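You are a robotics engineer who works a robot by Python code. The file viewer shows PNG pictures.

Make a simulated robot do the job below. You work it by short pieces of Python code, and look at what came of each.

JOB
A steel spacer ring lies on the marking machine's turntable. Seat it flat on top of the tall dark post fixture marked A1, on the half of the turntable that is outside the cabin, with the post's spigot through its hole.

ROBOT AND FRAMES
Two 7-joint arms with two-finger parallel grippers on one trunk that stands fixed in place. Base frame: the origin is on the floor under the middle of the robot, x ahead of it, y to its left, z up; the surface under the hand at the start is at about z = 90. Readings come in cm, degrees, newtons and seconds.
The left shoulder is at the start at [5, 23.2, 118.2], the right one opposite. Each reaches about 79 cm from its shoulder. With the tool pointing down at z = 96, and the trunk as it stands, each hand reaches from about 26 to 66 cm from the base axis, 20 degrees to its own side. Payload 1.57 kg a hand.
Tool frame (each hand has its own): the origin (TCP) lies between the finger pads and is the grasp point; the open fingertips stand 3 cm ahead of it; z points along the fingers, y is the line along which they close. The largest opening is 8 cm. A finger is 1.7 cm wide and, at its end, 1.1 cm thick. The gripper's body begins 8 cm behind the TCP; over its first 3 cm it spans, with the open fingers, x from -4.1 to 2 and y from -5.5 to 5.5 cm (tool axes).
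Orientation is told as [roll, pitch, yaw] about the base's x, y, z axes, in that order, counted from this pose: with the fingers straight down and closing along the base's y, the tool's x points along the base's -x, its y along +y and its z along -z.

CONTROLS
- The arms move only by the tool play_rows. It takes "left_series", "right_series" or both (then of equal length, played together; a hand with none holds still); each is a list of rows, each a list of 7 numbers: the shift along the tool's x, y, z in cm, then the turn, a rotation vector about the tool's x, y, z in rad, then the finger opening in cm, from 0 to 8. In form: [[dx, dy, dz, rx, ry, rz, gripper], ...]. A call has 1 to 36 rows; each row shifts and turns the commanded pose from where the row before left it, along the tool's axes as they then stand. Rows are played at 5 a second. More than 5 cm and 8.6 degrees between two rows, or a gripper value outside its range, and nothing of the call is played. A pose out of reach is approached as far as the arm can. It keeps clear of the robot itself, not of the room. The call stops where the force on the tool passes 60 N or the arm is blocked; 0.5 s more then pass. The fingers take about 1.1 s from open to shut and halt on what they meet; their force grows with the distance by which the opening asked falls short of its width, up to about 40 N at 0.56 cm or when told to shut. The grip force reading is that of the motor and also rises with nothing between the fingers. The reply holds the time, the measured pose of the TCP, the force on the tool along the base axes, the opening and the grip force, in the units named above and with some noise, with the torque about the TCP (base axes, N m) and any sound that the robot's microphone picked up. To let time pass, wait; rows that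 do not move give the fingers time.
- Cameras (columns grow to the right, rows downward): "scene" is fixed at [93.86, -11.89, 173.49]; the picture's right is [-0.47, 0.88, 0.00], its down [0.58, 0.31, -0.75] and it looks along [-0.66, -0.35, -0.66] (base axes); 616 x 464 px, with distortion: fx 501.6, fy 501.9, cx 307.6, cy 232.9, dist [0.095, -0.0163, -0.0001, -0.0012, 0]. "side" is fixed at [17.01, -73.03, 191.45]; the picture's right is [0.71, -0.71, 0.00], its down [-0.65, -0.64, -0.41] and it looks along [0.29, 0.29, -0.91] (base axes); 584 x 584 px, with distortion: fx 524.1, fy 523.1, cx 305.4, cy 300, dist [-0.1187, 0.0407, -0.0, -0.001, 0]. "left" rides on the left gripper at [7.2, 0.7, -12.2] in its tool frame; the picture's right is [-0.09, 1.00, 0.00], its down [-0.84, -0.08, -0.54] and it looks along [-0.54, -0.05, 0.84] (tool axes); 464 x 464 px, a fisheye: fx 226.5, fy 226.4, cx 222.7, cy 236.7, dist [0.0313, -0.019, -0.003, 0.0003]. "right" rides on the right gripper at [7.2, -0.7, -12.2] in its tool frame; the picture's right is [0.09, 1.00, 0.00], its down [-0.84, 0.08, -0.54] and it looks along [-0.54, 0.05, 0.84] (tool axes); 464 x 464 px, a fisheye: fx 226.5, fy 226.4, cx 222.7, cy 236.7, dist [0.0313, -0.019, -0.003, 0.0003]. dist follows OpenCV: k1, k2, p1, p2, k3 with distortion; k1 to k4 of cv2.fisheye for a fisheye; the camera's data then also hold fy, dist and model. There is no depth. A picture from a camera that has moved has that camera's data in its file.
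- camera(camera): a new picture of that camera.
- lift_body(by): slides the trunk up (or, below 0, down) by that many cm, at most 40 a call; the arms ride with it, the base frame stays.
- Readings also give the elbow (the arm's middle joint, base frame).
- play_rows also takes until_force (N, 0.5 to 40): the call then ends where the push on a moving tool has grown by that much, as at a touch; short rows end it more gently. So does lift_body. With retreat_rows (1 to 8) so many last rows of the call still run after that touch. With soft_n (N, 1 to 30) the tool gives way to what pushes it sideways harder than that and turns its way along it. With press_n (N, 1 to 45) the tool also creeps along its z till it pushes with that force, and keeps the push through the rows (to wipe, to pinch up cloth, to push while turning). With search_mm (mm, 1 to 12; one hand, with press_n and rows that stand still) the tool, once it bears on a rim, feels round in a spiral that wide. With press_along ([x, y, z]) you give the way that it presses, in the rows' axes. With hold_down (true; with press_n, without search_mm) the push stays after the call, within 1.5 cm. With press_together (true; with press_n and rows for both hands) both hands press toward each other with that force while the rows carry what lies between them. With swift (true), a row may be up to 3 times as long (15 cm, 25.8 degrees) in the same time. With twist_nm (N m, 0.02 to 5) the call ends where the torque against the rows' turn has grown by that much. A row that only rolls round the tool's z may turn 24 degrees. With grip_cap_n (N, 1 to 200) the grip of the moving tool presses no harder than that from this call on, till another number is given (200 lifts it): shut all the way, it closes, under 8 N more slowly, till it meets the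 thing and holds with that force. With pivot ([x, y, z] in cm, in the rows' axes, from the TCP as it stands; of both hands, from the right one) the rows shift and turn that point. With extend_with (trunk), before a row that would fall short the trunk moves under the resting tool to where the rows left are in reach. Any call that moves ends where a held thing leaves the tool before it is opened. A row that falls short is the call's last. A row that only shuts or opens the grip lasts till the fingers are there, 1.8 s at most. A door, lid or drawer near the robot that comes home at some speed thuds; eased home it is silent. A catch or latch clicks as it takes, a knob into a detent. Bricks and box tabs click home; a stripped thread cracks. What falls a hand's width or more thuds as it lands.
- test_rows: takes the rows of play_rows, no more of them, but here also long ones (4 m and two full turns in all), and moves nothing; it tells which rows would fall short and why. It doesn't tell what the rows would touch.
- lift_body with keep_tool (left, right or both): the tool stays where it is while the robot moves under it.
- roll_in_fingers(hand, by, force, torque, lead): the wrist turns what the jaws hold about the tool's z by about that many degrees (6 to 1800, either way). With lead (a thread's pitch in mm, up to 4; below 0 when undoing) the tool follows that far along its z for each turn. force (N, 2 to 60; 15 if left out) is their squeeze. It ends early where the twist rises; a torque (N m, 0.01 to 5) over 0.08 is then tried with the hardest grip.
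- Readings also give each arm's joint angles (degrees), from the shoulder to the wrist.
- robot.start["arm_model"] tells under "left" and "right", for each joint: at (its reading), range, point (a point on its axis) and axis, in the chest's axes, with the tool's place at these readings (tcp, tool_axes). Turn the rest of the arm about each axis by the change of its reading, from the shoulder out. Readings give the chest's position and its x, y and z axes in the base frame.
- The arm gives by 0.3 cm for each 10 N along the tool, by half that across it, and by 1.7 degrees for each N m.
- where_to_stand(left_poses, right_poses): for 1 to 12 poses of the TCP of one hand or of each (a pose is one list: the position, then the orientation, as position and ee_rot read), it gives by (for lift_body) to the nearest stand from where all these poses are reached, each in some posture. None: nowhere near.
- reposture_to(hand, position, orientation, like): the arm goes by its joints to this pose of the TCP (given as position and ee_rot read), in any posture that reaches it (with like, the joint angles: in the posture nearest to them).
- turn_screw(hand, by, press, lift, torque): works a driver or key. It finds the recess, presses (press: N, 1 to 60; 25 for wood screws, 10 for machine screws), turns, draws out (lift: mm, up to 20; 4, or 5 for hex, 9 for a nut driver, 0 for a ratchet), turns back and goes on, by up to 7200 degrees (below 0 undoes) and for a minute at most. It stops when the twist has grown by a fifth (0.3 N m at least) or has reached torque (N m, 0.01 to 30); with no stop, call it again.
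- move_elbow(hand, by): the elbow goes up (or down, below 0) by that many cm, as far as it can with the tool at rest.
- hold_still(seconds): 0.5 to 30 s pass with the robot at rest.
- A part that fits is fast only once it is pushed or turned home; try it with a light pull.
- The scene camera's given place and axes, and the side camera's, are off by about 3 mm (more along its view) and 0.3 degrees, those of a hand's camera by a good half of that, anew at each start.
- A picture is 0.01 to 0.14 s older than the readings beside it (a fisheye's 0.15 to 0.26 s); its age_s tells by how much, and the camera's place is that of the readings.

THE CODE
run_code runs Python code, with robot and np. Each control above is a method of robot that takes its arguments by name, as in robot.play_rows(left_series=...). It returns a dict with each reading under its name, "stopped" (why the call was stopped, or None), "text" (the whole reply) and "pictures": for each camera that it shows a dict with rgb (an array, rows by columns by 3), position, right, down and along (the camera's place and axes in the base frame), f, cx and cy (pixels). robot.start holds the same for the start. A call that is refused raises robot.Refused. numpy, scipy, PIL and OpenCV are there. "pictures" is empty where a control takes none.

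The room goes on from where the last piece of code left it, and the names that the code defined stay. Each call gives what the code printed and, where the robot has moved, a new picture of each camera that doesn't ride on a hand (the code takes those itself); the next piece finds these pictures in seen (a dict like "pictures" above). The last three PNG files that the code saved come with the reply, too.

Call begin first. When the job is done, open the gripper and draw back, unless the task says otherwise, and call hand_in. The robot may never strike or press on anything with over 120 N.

Request:
begin()

```text
The code runs in /workdir/runs/start0.
time: 0.0
left_position: [34.25, -5.81, 122.85]
left_ee_rot: [0.0, 0.0, 0.0]
left_force: [-0.8, 1.0, 0.2]
left_wrist_torque: [0.0, 0.01, 0.02]
left_finger_gap: 8.01
left_grasp_force: 0.0
left_joint angles: [122.7, -1.2, -78.2, 74.2, -60.1, 107.6, -96.4]
left_elbow: [29.27, 20.52, 134.42]
right_position: [13.21, -47.92, 122.17]
right_ee_rot: [-0.1, 0.0, 0.0]
right_force: [0.4, -0.1, 0.1]
right_wrist_torque: [0.03, 0.0, 0.03]
right_finger_gap: 7.99
right_grasp_force: 0.1
right_joint angles: [141.3, -7.8, 71.8, 111.2, 34.1, 89.7, 67.9]
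right_elbow: [22.95, -21.17, 141.32]
trunk travel left (down, up): [-35.0, 9.3]
chest position: [-0.03, -0.11, 118.15]
chest axes: [[1.0, 0.0, 0.0], [0.0, 1.0, 0.0], [0.0, 0.0, 1.0]]
at 0 s; pictures: scene, side
```

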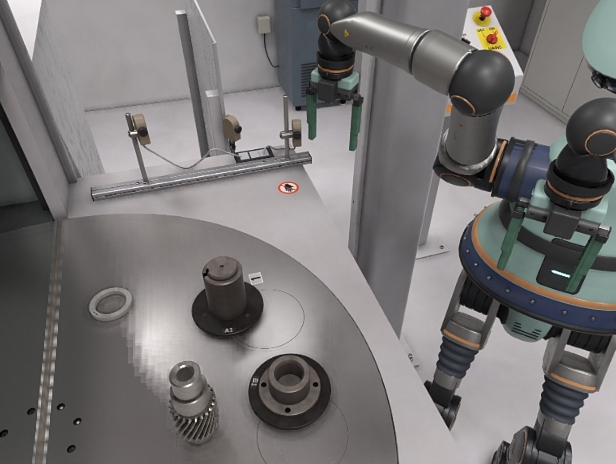

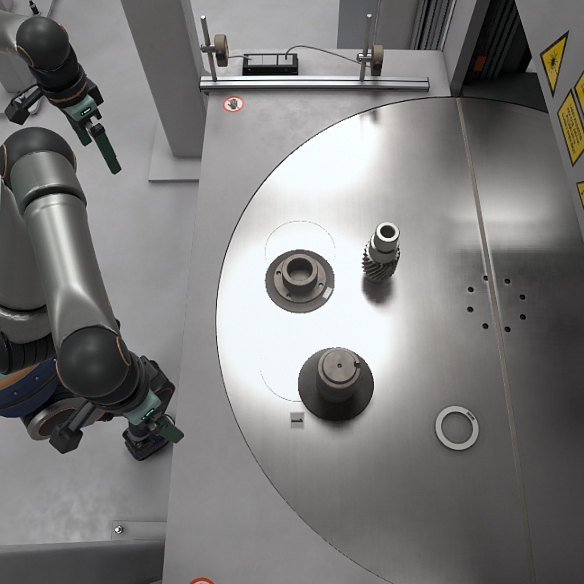

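```python
import cv2, json
from PIL import Image
print(robot.start.keys())
for k,p in robot.start['pictures'].items():
    print(k,{a:(b if a!='rgb' else b.shape) for a,b in p.items()})
print(json.dumps(robot.start['arm_model'],default=lambda o:np.array(o).tolist()))
S0=robot.start['pictures']
def crop(p,box,s,name):
    im=Image.fromarray(np.asarray(p['rgb']).astype(np.uint8)).crop(box)
    im=im.resize((im.width*s,im.height*s),Image.BICUBIC); im.save(name)
crop(S0['scene'],(70,230,350,460),4,'a.png')
crop(S0['side'],(250,200,530,480),4,'b.png')
```

```text
dict_keys(['stopped', 'text', 'time', 'left_position', 'left_ee_rot', 'left_force', 'left_wrist_torque', 'left_finger_gap', 'left_grasp_force', 'left_joint angles', 'left_elbow', 'right_position', 'right_ee_rot', 'right_force', 'right_wrist_torque', 'right_finger_gap', 'right_grasp_force', 'right_joint angles', 'right_elbow', 'trunk travel left (down, up)', 'chest position', 'chest axes', 'pictures', 'arm_model'])
scene {'position': array([ 93.86, -11.89, 173.49]), 'right': array([-0.4659,  0.8848,  0.    ]), 'down': array([ 0.5847,  0.3079, -0.7506]), 'along': array([-0.6641, -0.3497, -0.6608]), 'f': 501.6, 'cx': 307.6, 'cy': 232.9, 'fy': 501.9, 'dist': array([ 0.095 , -0.0163, -0.0001, -0.0012,  0.    ]), 'model': 'radial', 'age_s': 0.089, 'rgb': (464, 616, 3)}
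right {'position': array([  6.13, -48.6 , 134.23]), 'right': array([-0.0921,  0.9957,  0.0024]), 'down': array([0.8372, 0.0762, 0.5415]), 'along': array([ 0.539 ,  0.0519, -0.8408]), 'f': 226.5, 'cx': 222.7, 'cy': 236.7, 'fy': 226.4, 'dist': array([ 0.0313, -0.019 , -0.003 ,  0.0003]), 'model': 'fisheye', 'age_s': 0.193, 'rgb': (464, 464, 3)}
left {'position': array([ 27.06,  -5.05, 135.22]), 'right': array([ 9.180e-02,  9.957e-01, -8.000e-04]), 'down': array([ 0.838 , -0.0769,  0.5403]), 'along': array([ 0.5379, -0.0502, -0.8415]), 'f': 226.5, 'cx': 222.7, 'cy': 236.7, 'fy': 226.4, 'dist': array([ 0.0313, -0.019 , -0.003 ,  0.0003]), 'model': 'fisheye', 'age_s': 0.191, 'rgb': (464, 464, 3)}
side {'position': array([ 17.01, -73.03, 191.45]), 'right': array([ 0.7051, -0.7091,  0.    ]), 'down': array([-0.6479, -0.6443, -0.4064]), 'along': array([ 0.2881,  0.2865, -0.9137]), 'f': 524.1, 'cx': 305.4, 'cy': 300.0, 'fy': 523.1, 'dist': array([-0.1187,  0.0407, -0.    , -0.001 ,  0.    ]), 'model': 'radial', 'age_s': 0.102, 'rgb': (584, 584, 3)}
{"left": {"at": [122.67, -1.17, -78.16, 74.17, -60.06, 107.63, -96.37], "range": [[-66.0, 170.0], [-23.0, 147.0], [-147.0, 147.0], [2.0, 144.0], [-164.0, 164.0], [-115.0, 115.0], [-172.0, 172.0]], "point": [[5.0, 16.77, 0.0], [5.0, 23.21, 0.0], [12.44, 23.03, 4.77], [29.53, 20.65, 16.22], [32.2, 12.51, 19.93], [34.27, -5.84, 25.8], [34.26, -5.84, 20.3]], "axis": [[0.0, -1.0, 0.0], [-0.5397, 0.0, 0.8418], [-0.8417, 0.0204, -0.5396], [0.5247, -0.2051, -0.8262], [-0.1069, 0.947, -0.303], [0.9937, 0.1119, -0.0007], [0.0007, 0.0001, 1.0]], "slides": [false, false, false, false, false, false, false], "tcp": [34.25, -5.85, 4.8], "tool_axes": [[-1.0, -0.0009, 0.0007], [-0.0009, 1.0, -0.0001], [-0.0007, -0.0001, -1.0]]}, "right": {"at": [141.33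, -7.79, 71.82, 111.19, 34.11, 89.72, 67.9], "range": [[-66.0, 170.0], [-23.0, 147.0], [-147.0, 147.0], [2.0, 144.0], [-164.0, 164.0], [-115.0, 115.0], [-172.0, 172.0]], "point": [[5.0, -16.77, 0.0], [5.0, -23.21, 0.0], [10.47, -22.01, 6.83], [22.9, -21.1, 23.37], [20.51, -29.98, 24.99], [13.23, -47.94, 24.91], [13.23, -47.94, 19.41]], "axis": [[0.0, -1.0, 0.0], [0.7808, 0.0, -0.6248], [0.619, 0.1355, 0.7736], [0.7682, -0.3091, -0.5606], [-0.3759, -0.9267, -0.0042], [0.9267, -0.3759, 0.0002], [-0.0001, -0.0007, -1.0]], "slides": [false, false, false, false, false, false, false], "tcp": [13.23, -47.95, 3.91], "tool_axes": [[-1.0, -0.0003, 0.0001], [-0.0003, 1.0, -0.0007], [-0.0001, -0.0007, -1.0]]}}
at 0 s; pictures: a.png, b.png
```

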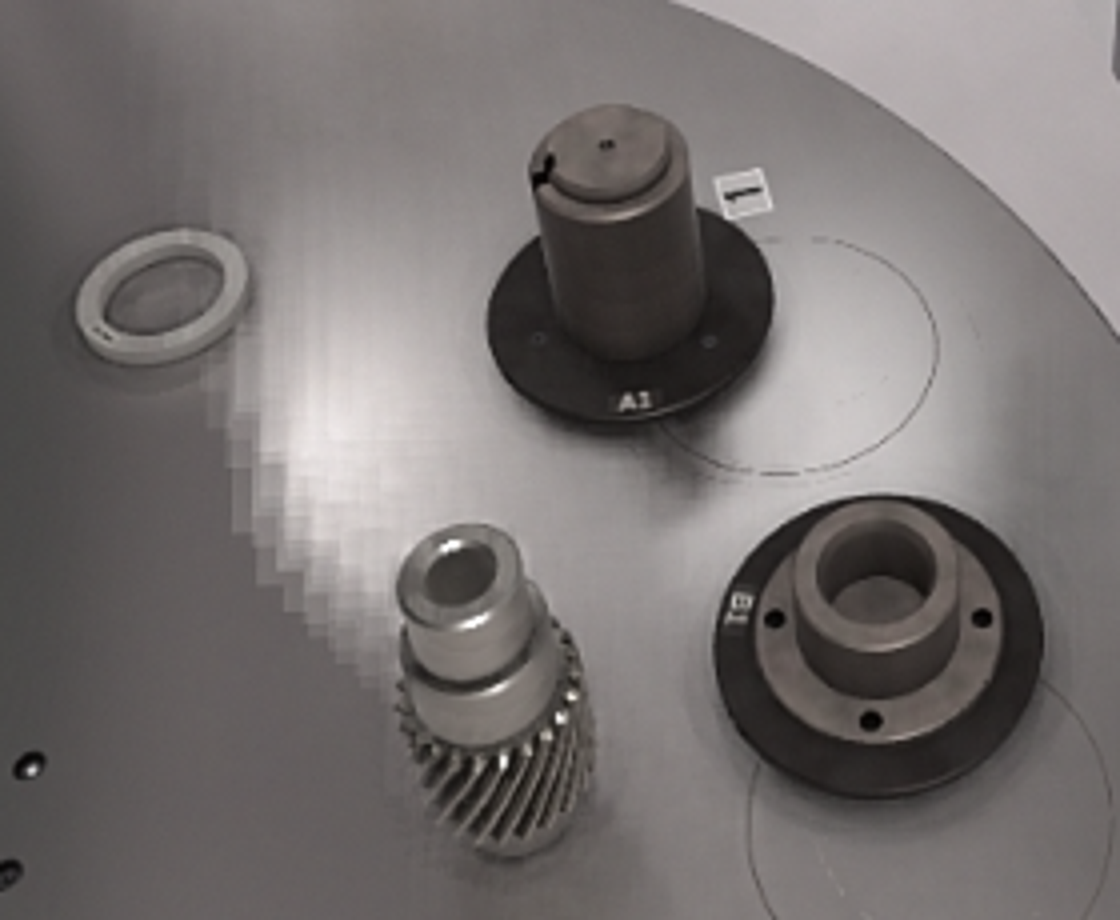

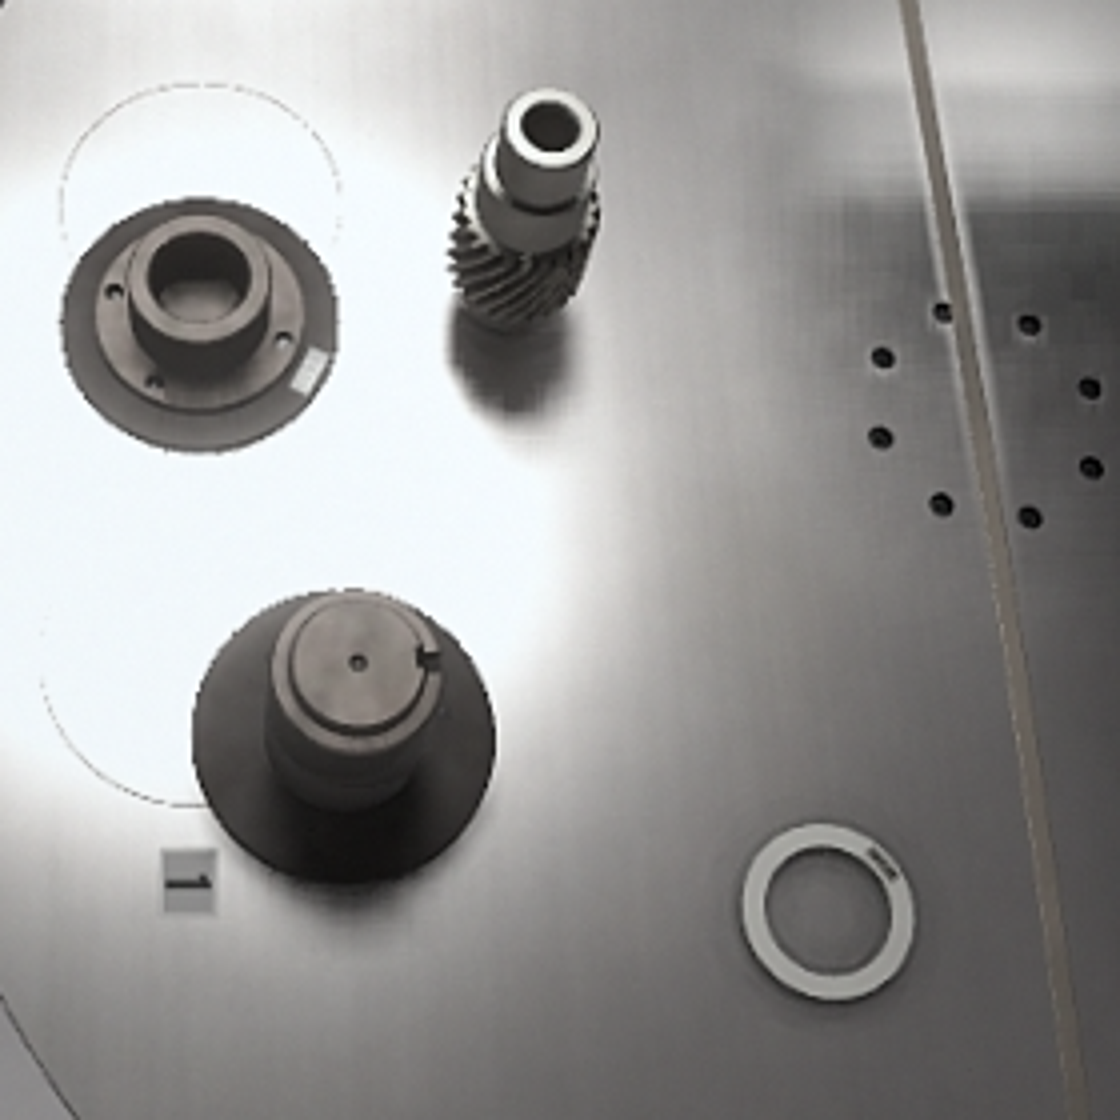

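```python
from scipy.spatial.transform import Rotation as Rot
from scipy.optimize import least_squares
def Kof(p): return np.array([[p['f'],0,p['cx']],[0,p['fy'],p['cy']],[0,0,1.]])
def Rof(p): return np.array([p['right'],p['down'],p['along']]).T
def rays(p,uv):
    uv=np.array(uv,float).reshape(-1,1,2)
    if p['model']=='fisheye': n=cv2.fisheye.undistortPoints(uv,Kof(p),np.array(p['dist'],float).reshape(4,1))
    else: n=cv2.undistortPoints(uv,Kof(p),np.array(p['dist'],float))
    n=n.reshape(-1,2); d=np.c_[n,np.ones(len(n))]@Rof(p).T
    return d/np.linalg.norm(d,axis=1)[:,None]
def proj(p,X):
    X=np.array(X,float).reshape(-1,3); c=(X-p['position'])@Rof(p)
    if p['model']=='fisheye':
        r=np.hypot(c[:,0],c[:,1]); th=np.arctan2(r,c[:,2]); k=p['dist']
        td=th*(1+k[0]*th**2+k[1]*th**4+k[2]*th**6+k[3]*th**8)
        s=td/np.maximum(r,1e-9)
        return np.c_[p['f']*c[:,0]*s+p['cx'],p['fy']*c[:,1]*s+p['cy']]
    return cv2.projectPoints(c.reshape(-1,1,3),np.zeros(3),np.zeros(3),Kof(p),np.array(p['dist'],float))[0].reshape(-1,2)
def onz(p,uv,z):
    d=rays(p,uv); t=(z-p['position'][2])/d[:,2]; return p['position']+d*t[:,None]
def tri(obs):
    A=np.zeros((3,3));b=np.zeros(3)
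    for p,uv in obs:
        d=rays(p,uv)[0];M=np.eye(3)-np.outer(d,d);A+=M;b+=M@p['position']
    X=np.linalg.solve(A,b)
    return X.round(2),[np.round(proj(p,X)[0]-uv,1) for p,uv in obs]
sc,sd=S0['scene'],S0['side']
A=lambda x,y:(70+x/4-.5,230+y/4-.5)
B=lambda x,y:(250+x/4-.5,200+y/4-.5)
print('post top',tri([(sc,A(607,145)),(sd,B(358,662))]))
print('ring',tri([(sc,A(162,289)),(sd,B(828,912))]))
print('gear top',tri([(sc,A(461,570)),(sd,B(551,127))]))
print('B1 top',tri([(sc,A(876,562)),(sd,B(199,276))]))
print('label 1',tri([(sc,A(744,193)),(sd,B(190,881))]))
print('ring od',onz(sd,[B(742,912),B(915,912),B(828,823),B(828,1000),B(765,912),B(892,912)],90.7))
print('spigot',onz(sd,[B(291,662),B(424,662),B(271,672),B(441,672)],100.7))
Image.fromarray(S0['left']['rgb']).resize((928,928)).save('l.png')
Image.fromarray(S0['right']['rgb']).resize((928,928)).save('r.png')
```

```text
post top (array([ 40.17, -58.74, 103.99]), [array([ 1.9, -0.2]), array([2.1, 0.2])])
ring (array([ 50.21, -81.35,  91.68]), [array([ 2.2, -0. ]), array([2.3, 0. ])])
gear top (array([ 64.15, -47.93, 108.03]), [array([ 1.5, -0.2]), array([1.1, 0. ])])
B1 top (array([ 50.83, -38.01,  97.56]), [array([ 1.5, -0.3]), array([1.3, 0.2])])
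label 1 (array([ 29.91, -58.43,  91.22]), [array([ 1.5, -0.2]), array([1.8, 0.3])])
ring od [[ 47.29504162 -78.087144    90.7       ]
 [ 53.18713094 -84.20939957  90.7       ]
 [ 53.62465811 -78.36416614  90.7       ]
 [ 46.94681732 -83.77001435  90.7       ]
 [ 48.07488569 -78.89447724  90.7       ]
 [ 52.39994408 -83.38852291  90.7       ]]
spigot [[ 38.66993717 -55.76819279 100.7       ]
 [ 42.88597254 -60.02692328 100.7       ]
 [ 37.70142812 -55.45678845 100.7       ]
 [ 43.0800903  -60.89054574 100.7       ]]
at 0 s; pictures: l.png, r.png
```

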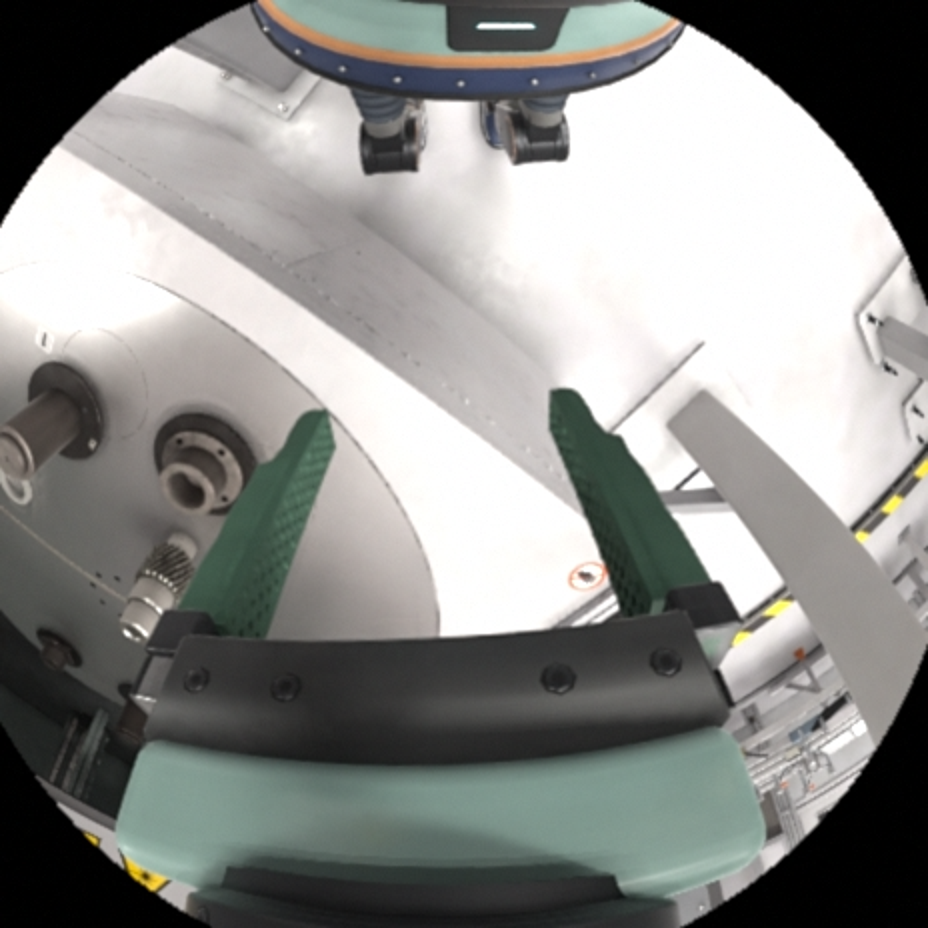

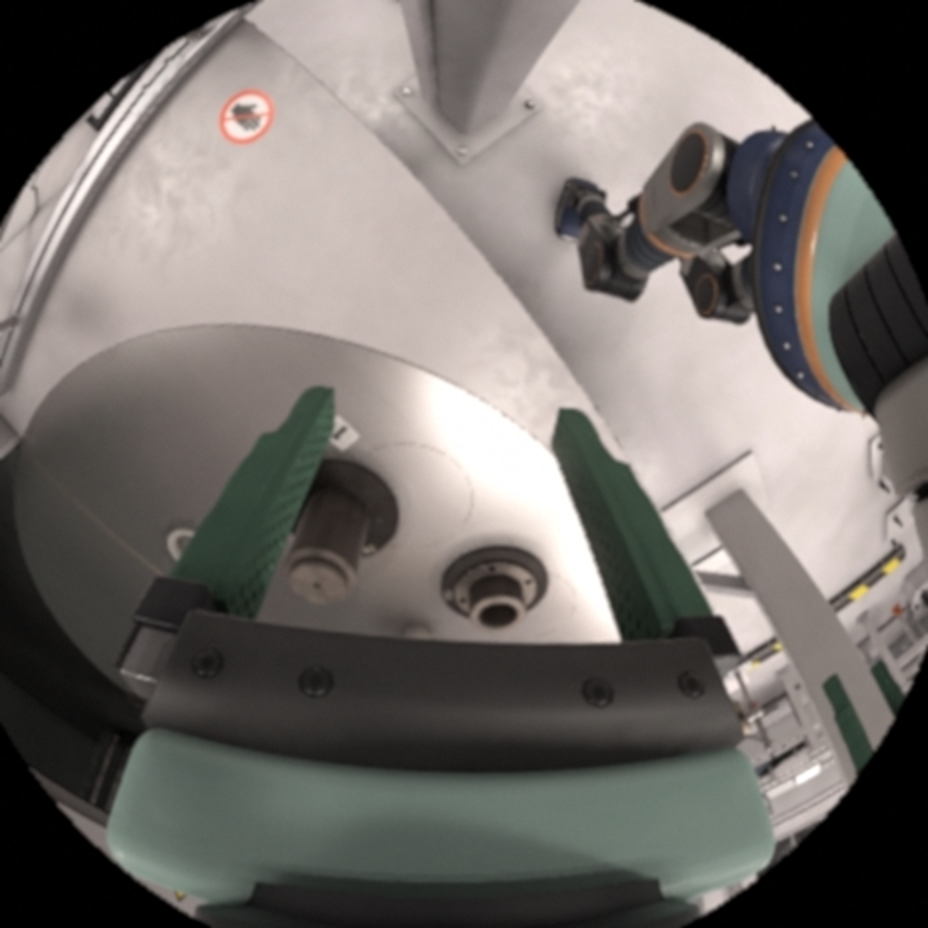

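```python
def ortho(p,z,x0,x1,y0,y1,s):
    # image: up = +x, left = +y
    xs=np.arange(x1,x0,-1/s); ys=np.arange(y1,y0,-1/s)
    X,Y=np.meshgrid(xs,ys,indexing='ij')
    P=np.c_[X.ravel(),Y.ravel(),np.full(X.size,z)]
    uv=proj(p,P).astype(np.float32).reshape(X.shape+(2,))
    return cv2.remap(np.asarray(p['rgb']),uv[...,0],uv[...,1],cv2.INTER_CUBIC)
def grid(im,x0,x1,y0,y1,s,step=10):
    im=im.copy()
    for x in np.arange(np.ceil(x0/step)*step,x1,step):
        r=int(round((x1-x)*s)); cv2.line(im,(0,r),(im.shape[1],r),(255,255,0),1); cv2.putText(im,'x%g'%x,(2,r-2),0,0.4,(255,0,0))
    for y in np.arange(np.ceil(y0/step)*step,y1,step):
        c=int(round((y1-y)*s)); cv2.line(im,(c,0),(c,im.shape[0]),(255,255,0),1); cv2.putText(im,'%g'%y,(c+2,12),0,0.4,(255,0,0))
    return im
for n,p in (('a',sc),('b',sd)):
    Image.fromarray(grid(ortho(p,91,-20,110,-130,10,7),-20,110,-130,10,7)).save(n+'.png')
def Rtool(rpy): return Rot.from_euler('xyz',rpy,degrees=True).as_matrix()@np.diag([-1.,1,-1])
def rpy_of(R): return Rot.from_matrix(R@np.diag([-1.,1,-1])).as_euler('xyz',degrees=True)
def Rtilt(az,tilt,roll=0):
    # camera side toward the robot at roll 0; fingers lean out along az
    R=Rot.from_euler('z',az,degrees=True).as_matrix()@Rot.from_euler('y',-tilt,degrees=True).as_matrix()@np.diag([-1.,1,-1])
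    return R@Rot.from_euler('z',roll,degrees=True).as_matrix()
for t in (0,20,30,40,50,60):
    R=Rtilt(-52,t); tip=np.array([49.2,-80,91.3]); p=tip-3*R[:,2]
    r=robot.where_to_stand(right_poses=[list(p)+list(rpy_of(R))]); print(t,R[:,2].round(2),r['text'] if isinstance(r,dict) else r)
```

```text
0 [ 0.  0. -1.] by: None
20 [ 0.21 -0.27 -0.94] by: None
30 [ 0.31 -0.39 -0.87] by: None
40 [ 0.4  -0.51 -0.77] by: None
50 [ 0.47 -0.6  -0.64] by: -10.0
60 [ 0.53 -0.68 -0.5 ] by: -10.0
at 0 s; pictures: scene, side, a.png, b.png
```

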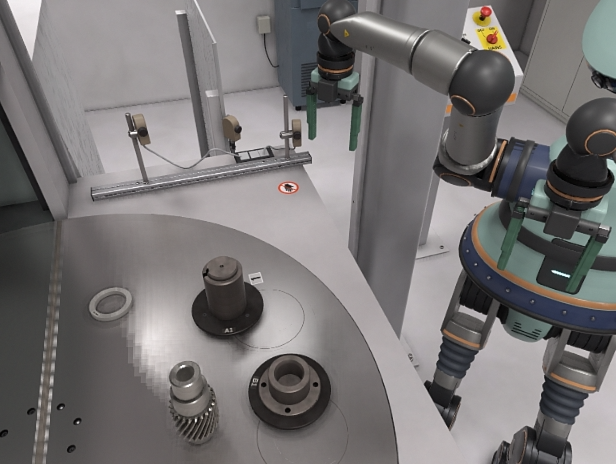

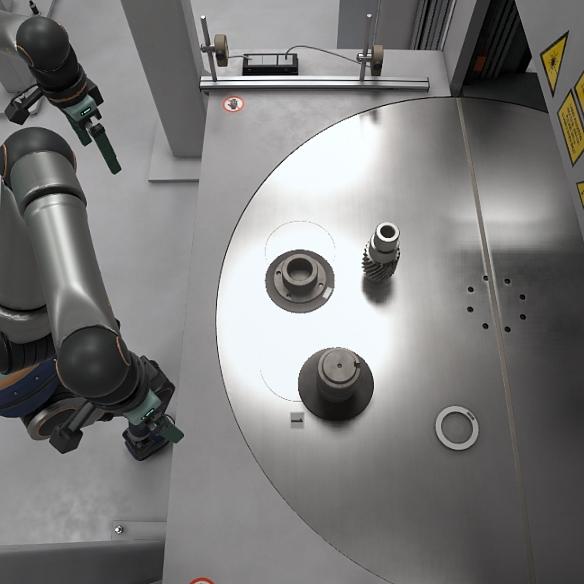

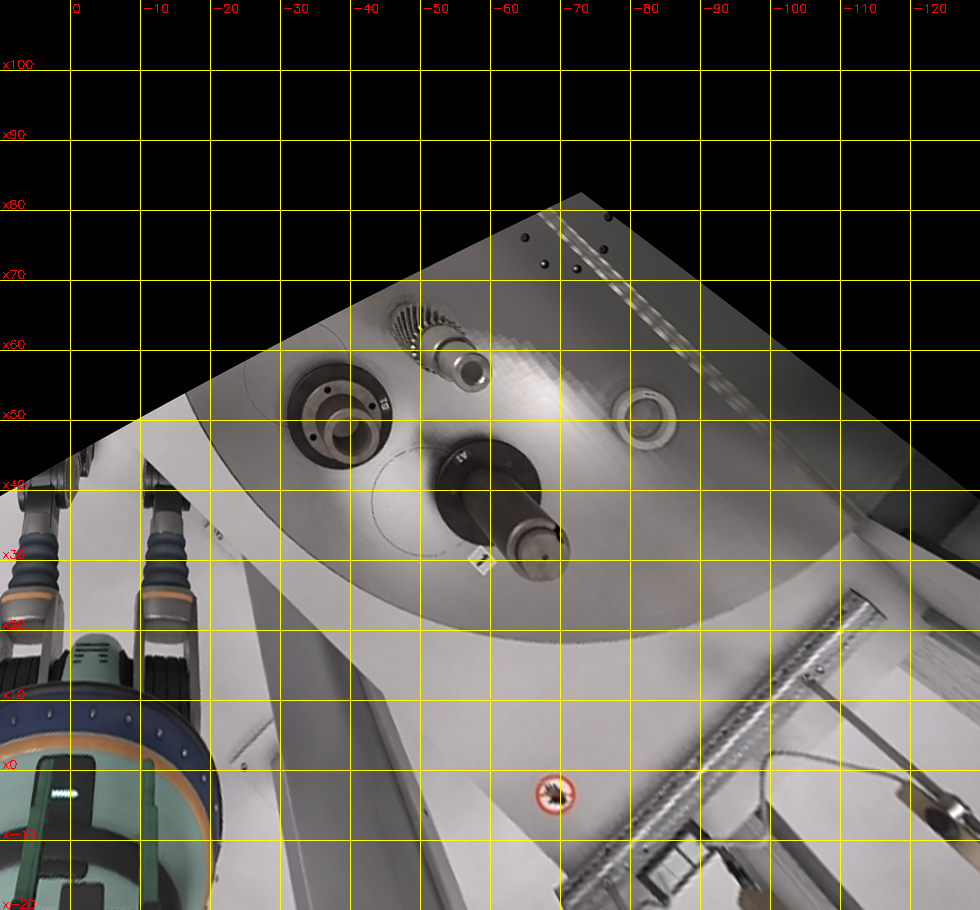

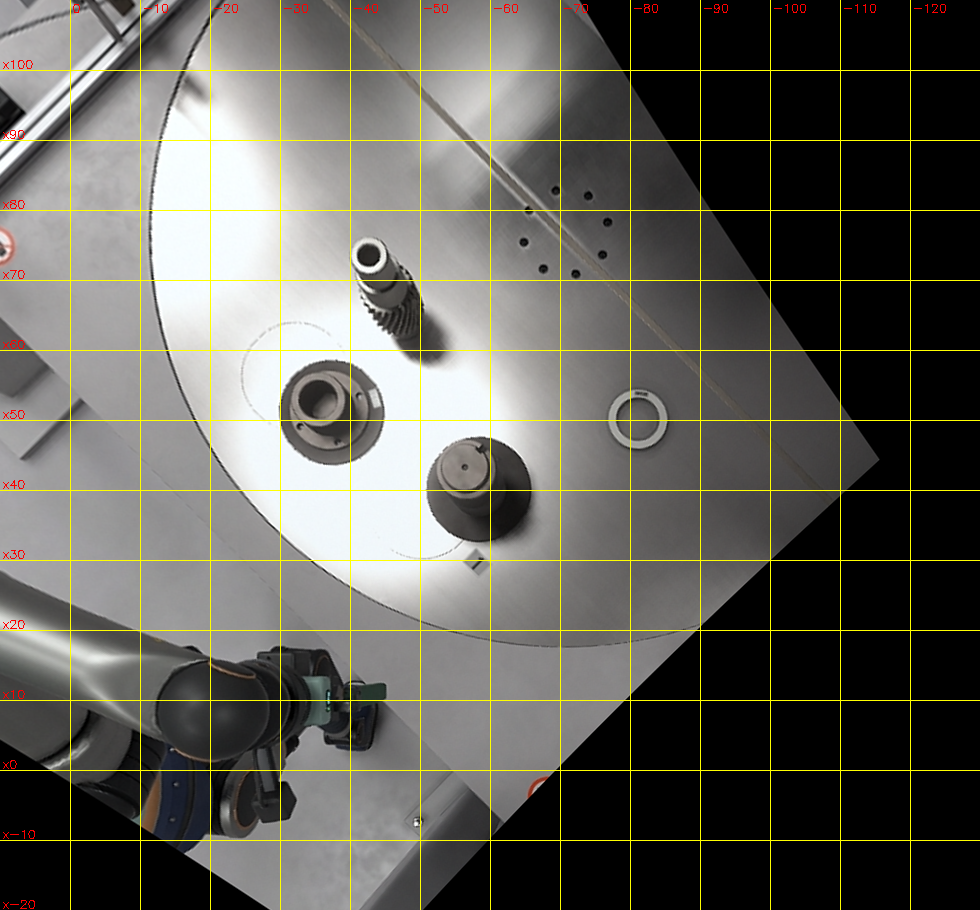

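```python
last=dict(robot.start)
def upd(r,show=True):
    global last
    if 'right_position' in r: last=r
    if show:
        print('t',r.get('time'),'stop',r.get('stopped'),'pos',r.get('right_position'),'rot',r.get('right_ee_rot'),'F',r.get('right_force'),'T',r.get('right_wrist_torque'),'gap',r.get('right_finger_gap'),'gf',r.get('right_grasp_force'),'q',r.get('right_joint angles'),'elb',r.get('right_elbow'),'chest',r.get('chest position'))
        for k in r:
            if 'sound' in k: print(k,r[k])
    return r
def pose(): return np.array(last['right_position'],float),Rtool(last['right_ee_rot'])
def mkrows(p0,R0,p1,R1,g,step=3.,dstep=6.,n=None):
    rv=Rot.from_matrix(R0.T@R1).as_rotvec(); d=np.array(p1,float)-p0
    if n is None: n=int(max(1,np.ceil(np.linalg.norm(d)/step),np.ceil(np.degrees(np.linalg.norm(rv))/dstep)))
    rows=[];R=R0.copy()
    for i in range(n):
        rows.append([float(v) for v in list(R.T@d/n)+list(rv/n)+[g]]); R=R@Rot.from_rotvec(rv/n).as_matrix()
    return rows
def go(p1,R1=None,g=8,step=3.,dstep=6.,n=None,test=False,**kw):
    p0,R0=pose()
    if R1 is None: R1=R0
    rows=mkrows(p0,R0,p1,R1,g,step,dstep,n)
    if test: return robot.test_rows(right_series=rows)['text']
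    return upd(robot.play_rows(right_series=rows,**kw))
PICS={}
def snap(name,cam='right',s=2,save=True):
    r=robot.camera(camera=cam); p=r['pictures'][cam]; PICS[name]=p
    if 'right_position' in r: upd(r,False)
    p['tcp']=pose()
    if save:
        im=Image.fromarray(np.asarray(p['rgb'])); im.resize((im.width*s,im.height*s),Image.BICUBIC).save(name+'.png')
    return p
print(go([33,-62,120],Rtilt(-52,0),test=True))
```

```text
every row is in reach
at 0 s; pictures: scene, side
```

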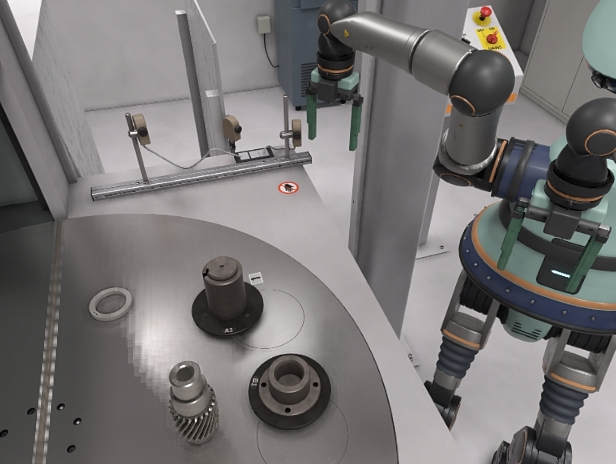

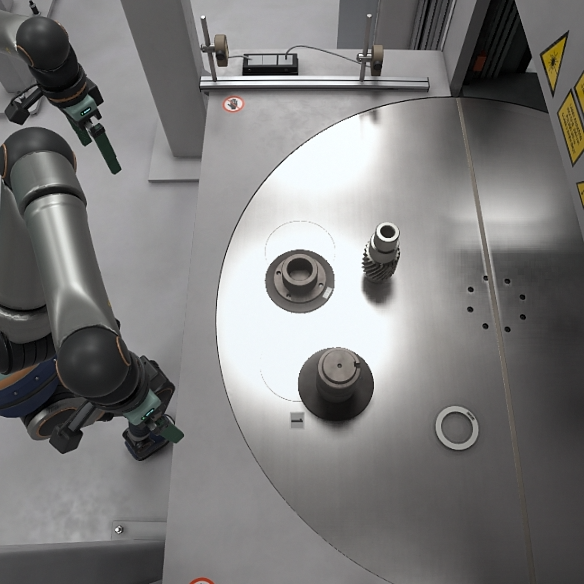

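```python
go([33,-62,120],Rtilt(-52,0))
snap('h1')
```

```text
t 2.4 stop None pos [32.9, -61.83, 119.85] rot [0.2, 0.3, -52.0] F [0.4, 0.0, -0.4] T [0.0, -0.04, 0.03] gap 7.99 gf 0.0 q [122.0, 20.3, 79.5, 55.8, 63.9, 105.3, 149.5] elb [27.54, -35.79, 132.79] chest [-0.04, -0.08, 118.11]
at 2 s; pictures: scene, side, h1.png
```

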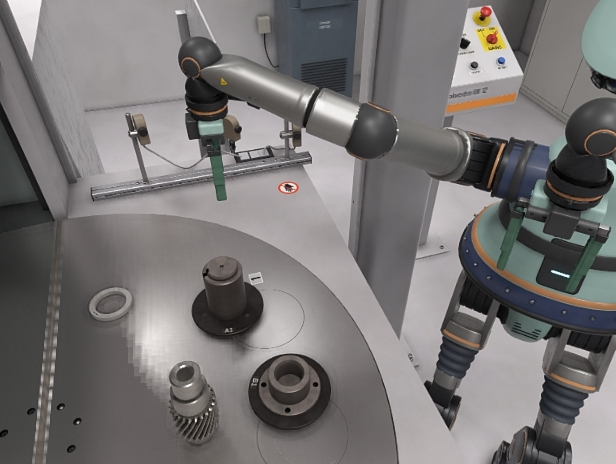

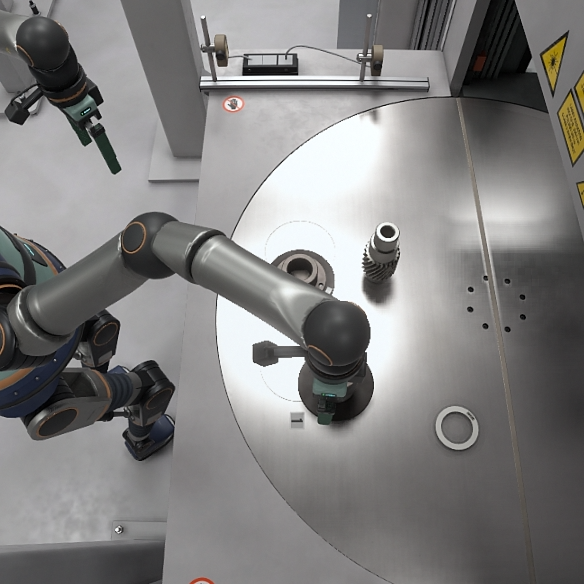

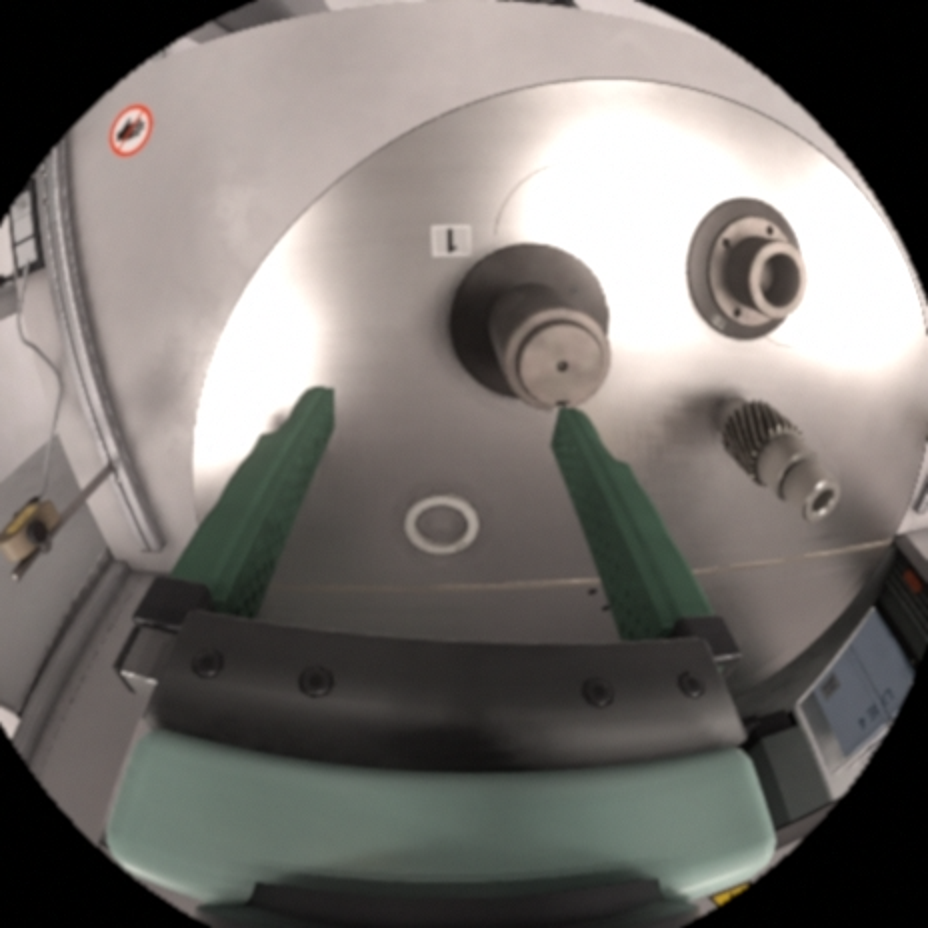

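```python
go([39,-57,111],Rtilt(-45,0)); snap('h2')
go([34.5,-52.5,111],Rtilt(-45,0)); snap('h3')
go([43,-60,111],Rtilt(-45,0)); snap('h4')
```

```text
t 3.8 stop None pos [39.3, -57.2, 110.96] rot [-0.4, -0.3, -45.0] F [-0.3, -0.2, -0.6] T [0.01, 0.0, -0.01] gap 7.99 gf 0.1 q [111.1, 8.8, 89.0, 68.6, 69.6, 94.9, 146.5] elb [31.91, -29.64, 128.59] chest [0.05, -0.07, 118.24]
t 4.8 stop None pos [34.29, -52.88, 111.05] rot [0.2, -0.1, -45.0] F [0.4, 0.7, 0.5] T [0.02, -0.01, 0.0] gap 7.99 gf 0.1 q [112.4, -1.6, 86.9, 90.1, 67.6, 93.6, 135.2] elb [32.23, -24.66, 129.84] chest [0.07, -0.08, 118.24]
t 6.0 stop None pos [42.79, -59.62, 110.93] rot [0.0, 0.5, -44.9] F [-0.4, 0.5, 0.1] T [-0.02, -0.01, -0.01] gap 7.99 gf 0.1 q [109.6, 17.9, 89.7, 49.3, 71.9, 98.1, 156.5] elb [30.79, -34.14, 127.62] chest [0.05, -0.05, 118.24]
at 6 s; pictures: scene, side, h2.png, h3.png, h4.png
```

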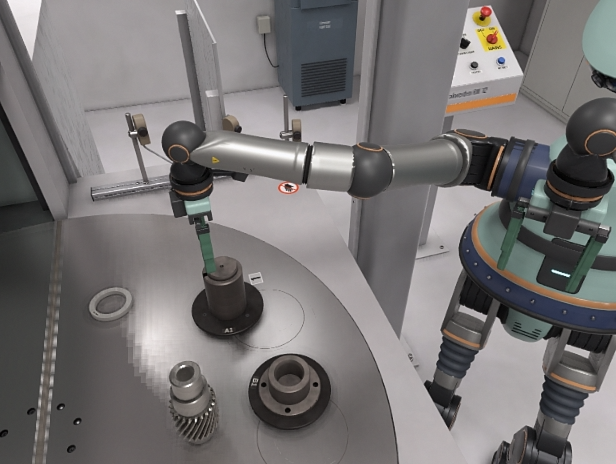

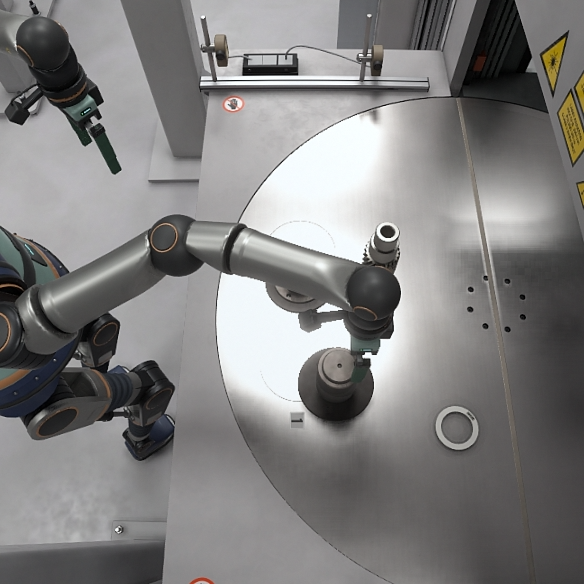

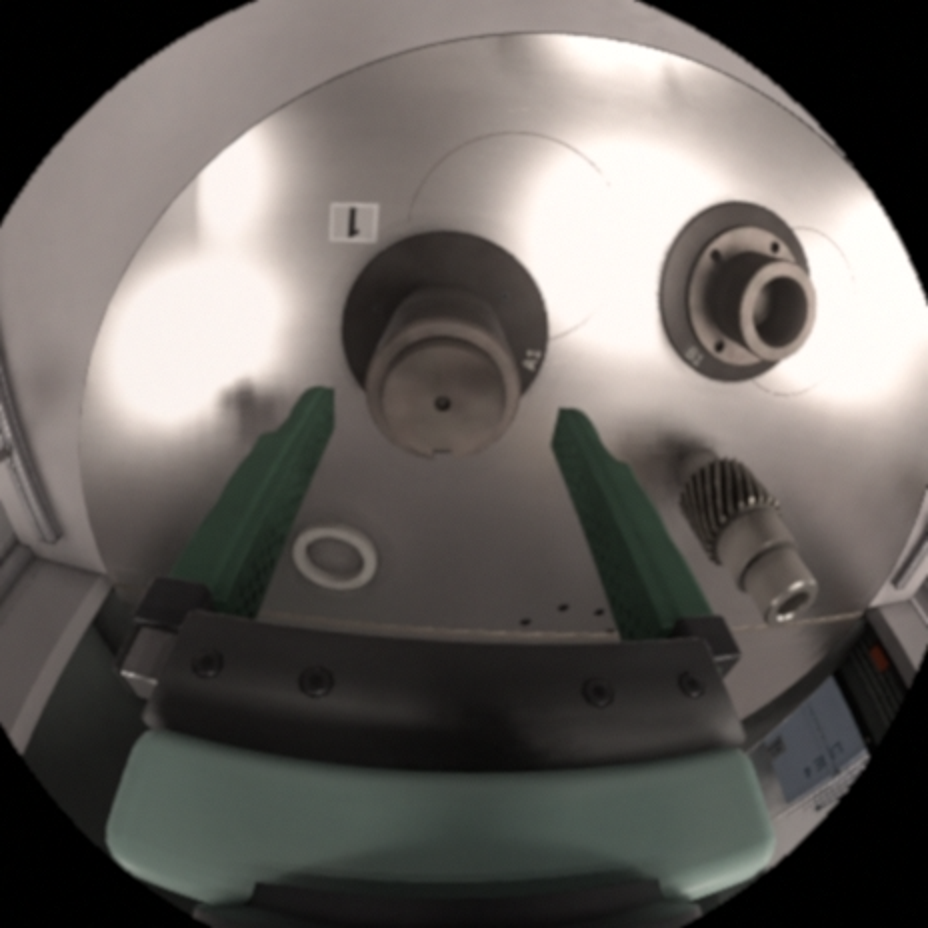

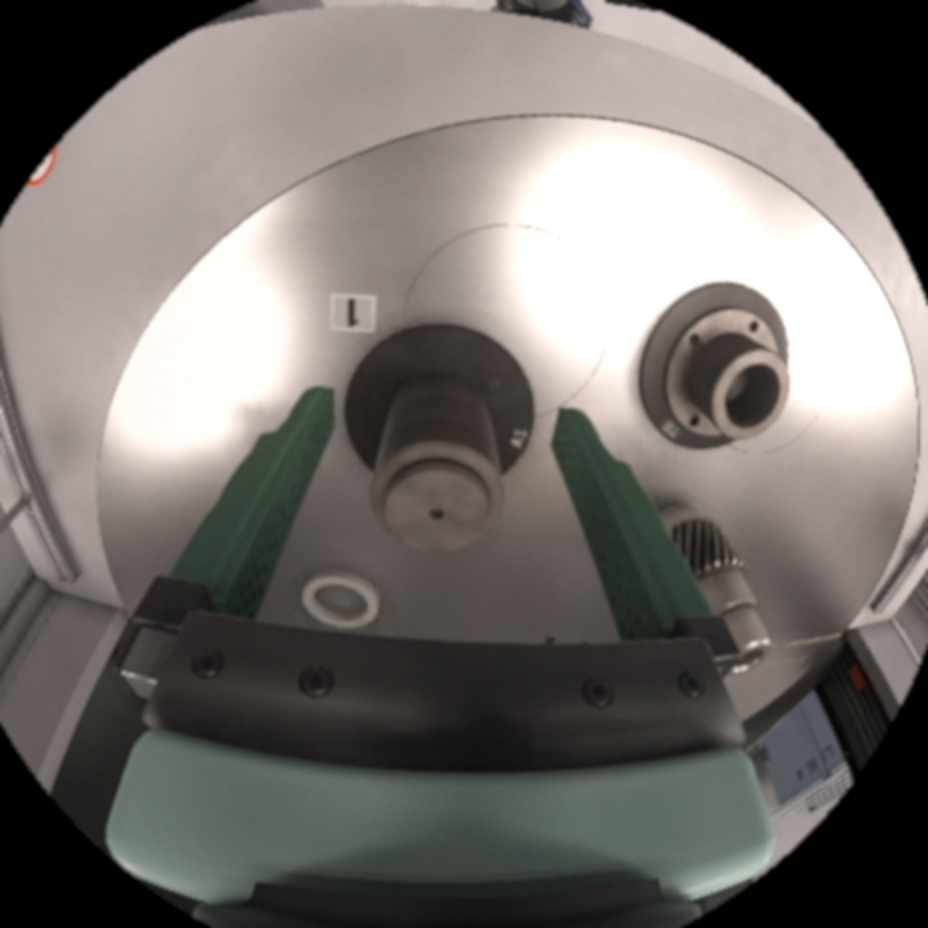

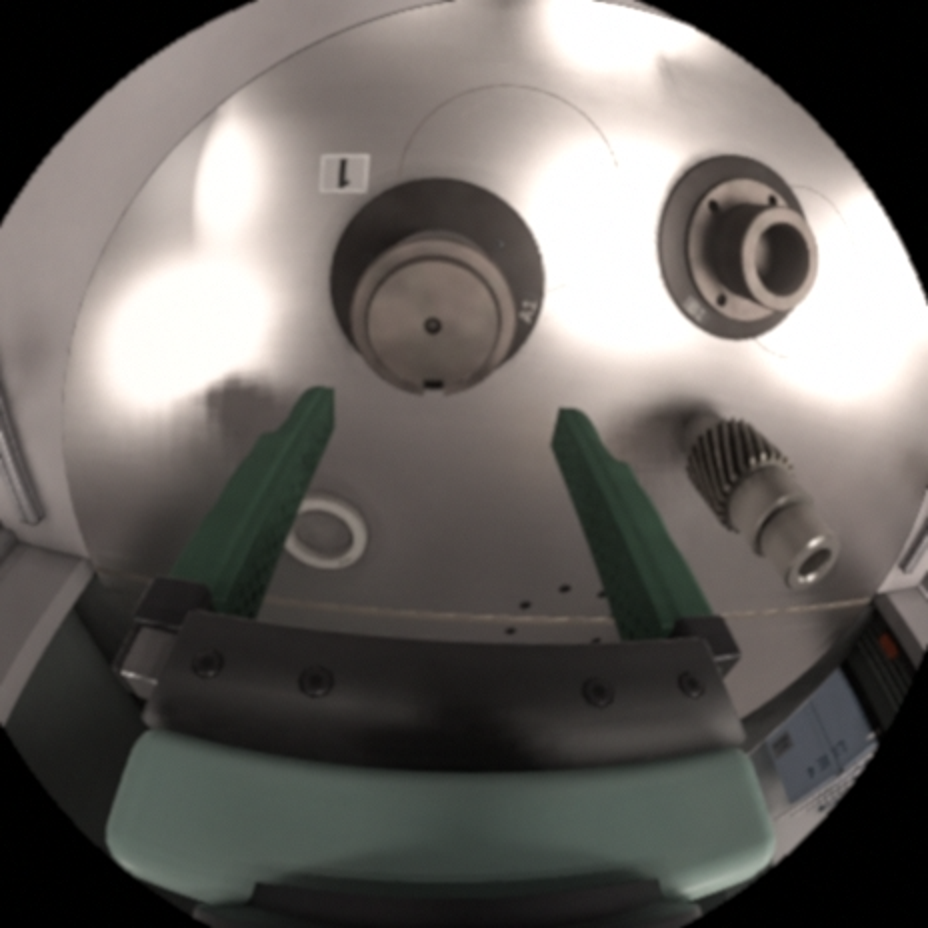

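```python
H=lambda x,y:(x/2-.25,y/2-.25)
h1,h2,h3,h4=[PICS['h%d'%i] for i in (1,2,3,4)]
def darkc(p,uv,r=4):
    g=cv2.cvtColor(np.asarray(p['rgb']),cv2.COLOR_RGB2GRAY).astype(float)
    x,y=int(round(uv[0])),int(round(uv[1])); w=g[y-r:y+r+1,x-r:x+r+1]
    m=np.clip(np.median(w)-w-0.3*(np.median(w)-w.min()),0,None); yy,xx=np.mgrid[-r:r+1,-r:r+1]
    return (x+(m*xx).sum()/m.sum(),y+(m*yy).sum()/m.sum())
obs=[(p,darkc(p,H(*uv),5)) for p,uv in ((h1,(563,366)),(h2,(442,403)),(h3,(437,514)),(h4,(433,325)))]
print([o[1] for o in obs]); print('post',tri(obs))
print('label',tri([(h1,H(451,241)),(h2,H(354,222)),(h3,H(353,313)),(h4,H(345,173))]))
print('ring',tri([(h1,H(442,525)),(h2,H(335,558)),(h3,H(341,602)),(h4,H(326,533))]))
print('post with fixed',tri(obs+[(sc,A(607,145)),(sd,B(358,662))]))
ims=[grid(ortho(p,104,34,46,-65,-53,40),34,46,-65,-53,40,2) for p in (h1,h2,h3,h4,sc,sd)]
Image.fromarray(np.vstack([np.hstack(ims[:3]),np.hstack(ims[3:])])).save('a.png')
ims=[grid(ortho(p,91.5,44,56,-87,-75,40),44,56,-87,-75,40,2) for p in (h1,h2,h3,h4,sc,sd)]
Image.fromarray(np.vstack([np.hstack(ims[:3]),np.hstack(ims[3:])])).save('b.png')
```

```text
[(np.float64(281.03097345132744), np.float64(182.9410029498525)), (np.float64(221.24533657745337), np.float64(201.94302514193026)), (np.float64(218.198755186722), np.float64(256.6929460580913)), (np.float64(216.21823097721128), np.float64(163.30166087292392))]
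post (array([ 40.69, -58.56, 102.89]), [array([-1. ,  0.3]), array([0.6, 0.8]), array([1.1, 0.4]), array([-0.5, -1.6])])
label (array([ 30.03, -58.17,  89.15]), [array([-0.7, -0.6]), array([0.6, 1. ]), array([0.9, 0.4]), array([-0.8, -0.6])])
ring (array([ 51.24, -82.04,  89.73]), [array([-0.6, -0.3]), array([0.9, 0.6]), array([0.8, 0.2]), array([-1.1, -0.4])])
post with fixed (array([ 40.32, -58.46, 103.8 ]), [array([-0.7,  0.2]), array([-1.2,  1.4]), array([-0.5,  2.9]), array([-2.7, -3. ]), array([2.7, 1.5]), array([ 1.5, -1.1])])
at 6 s; pictures: a.png, b.png
```

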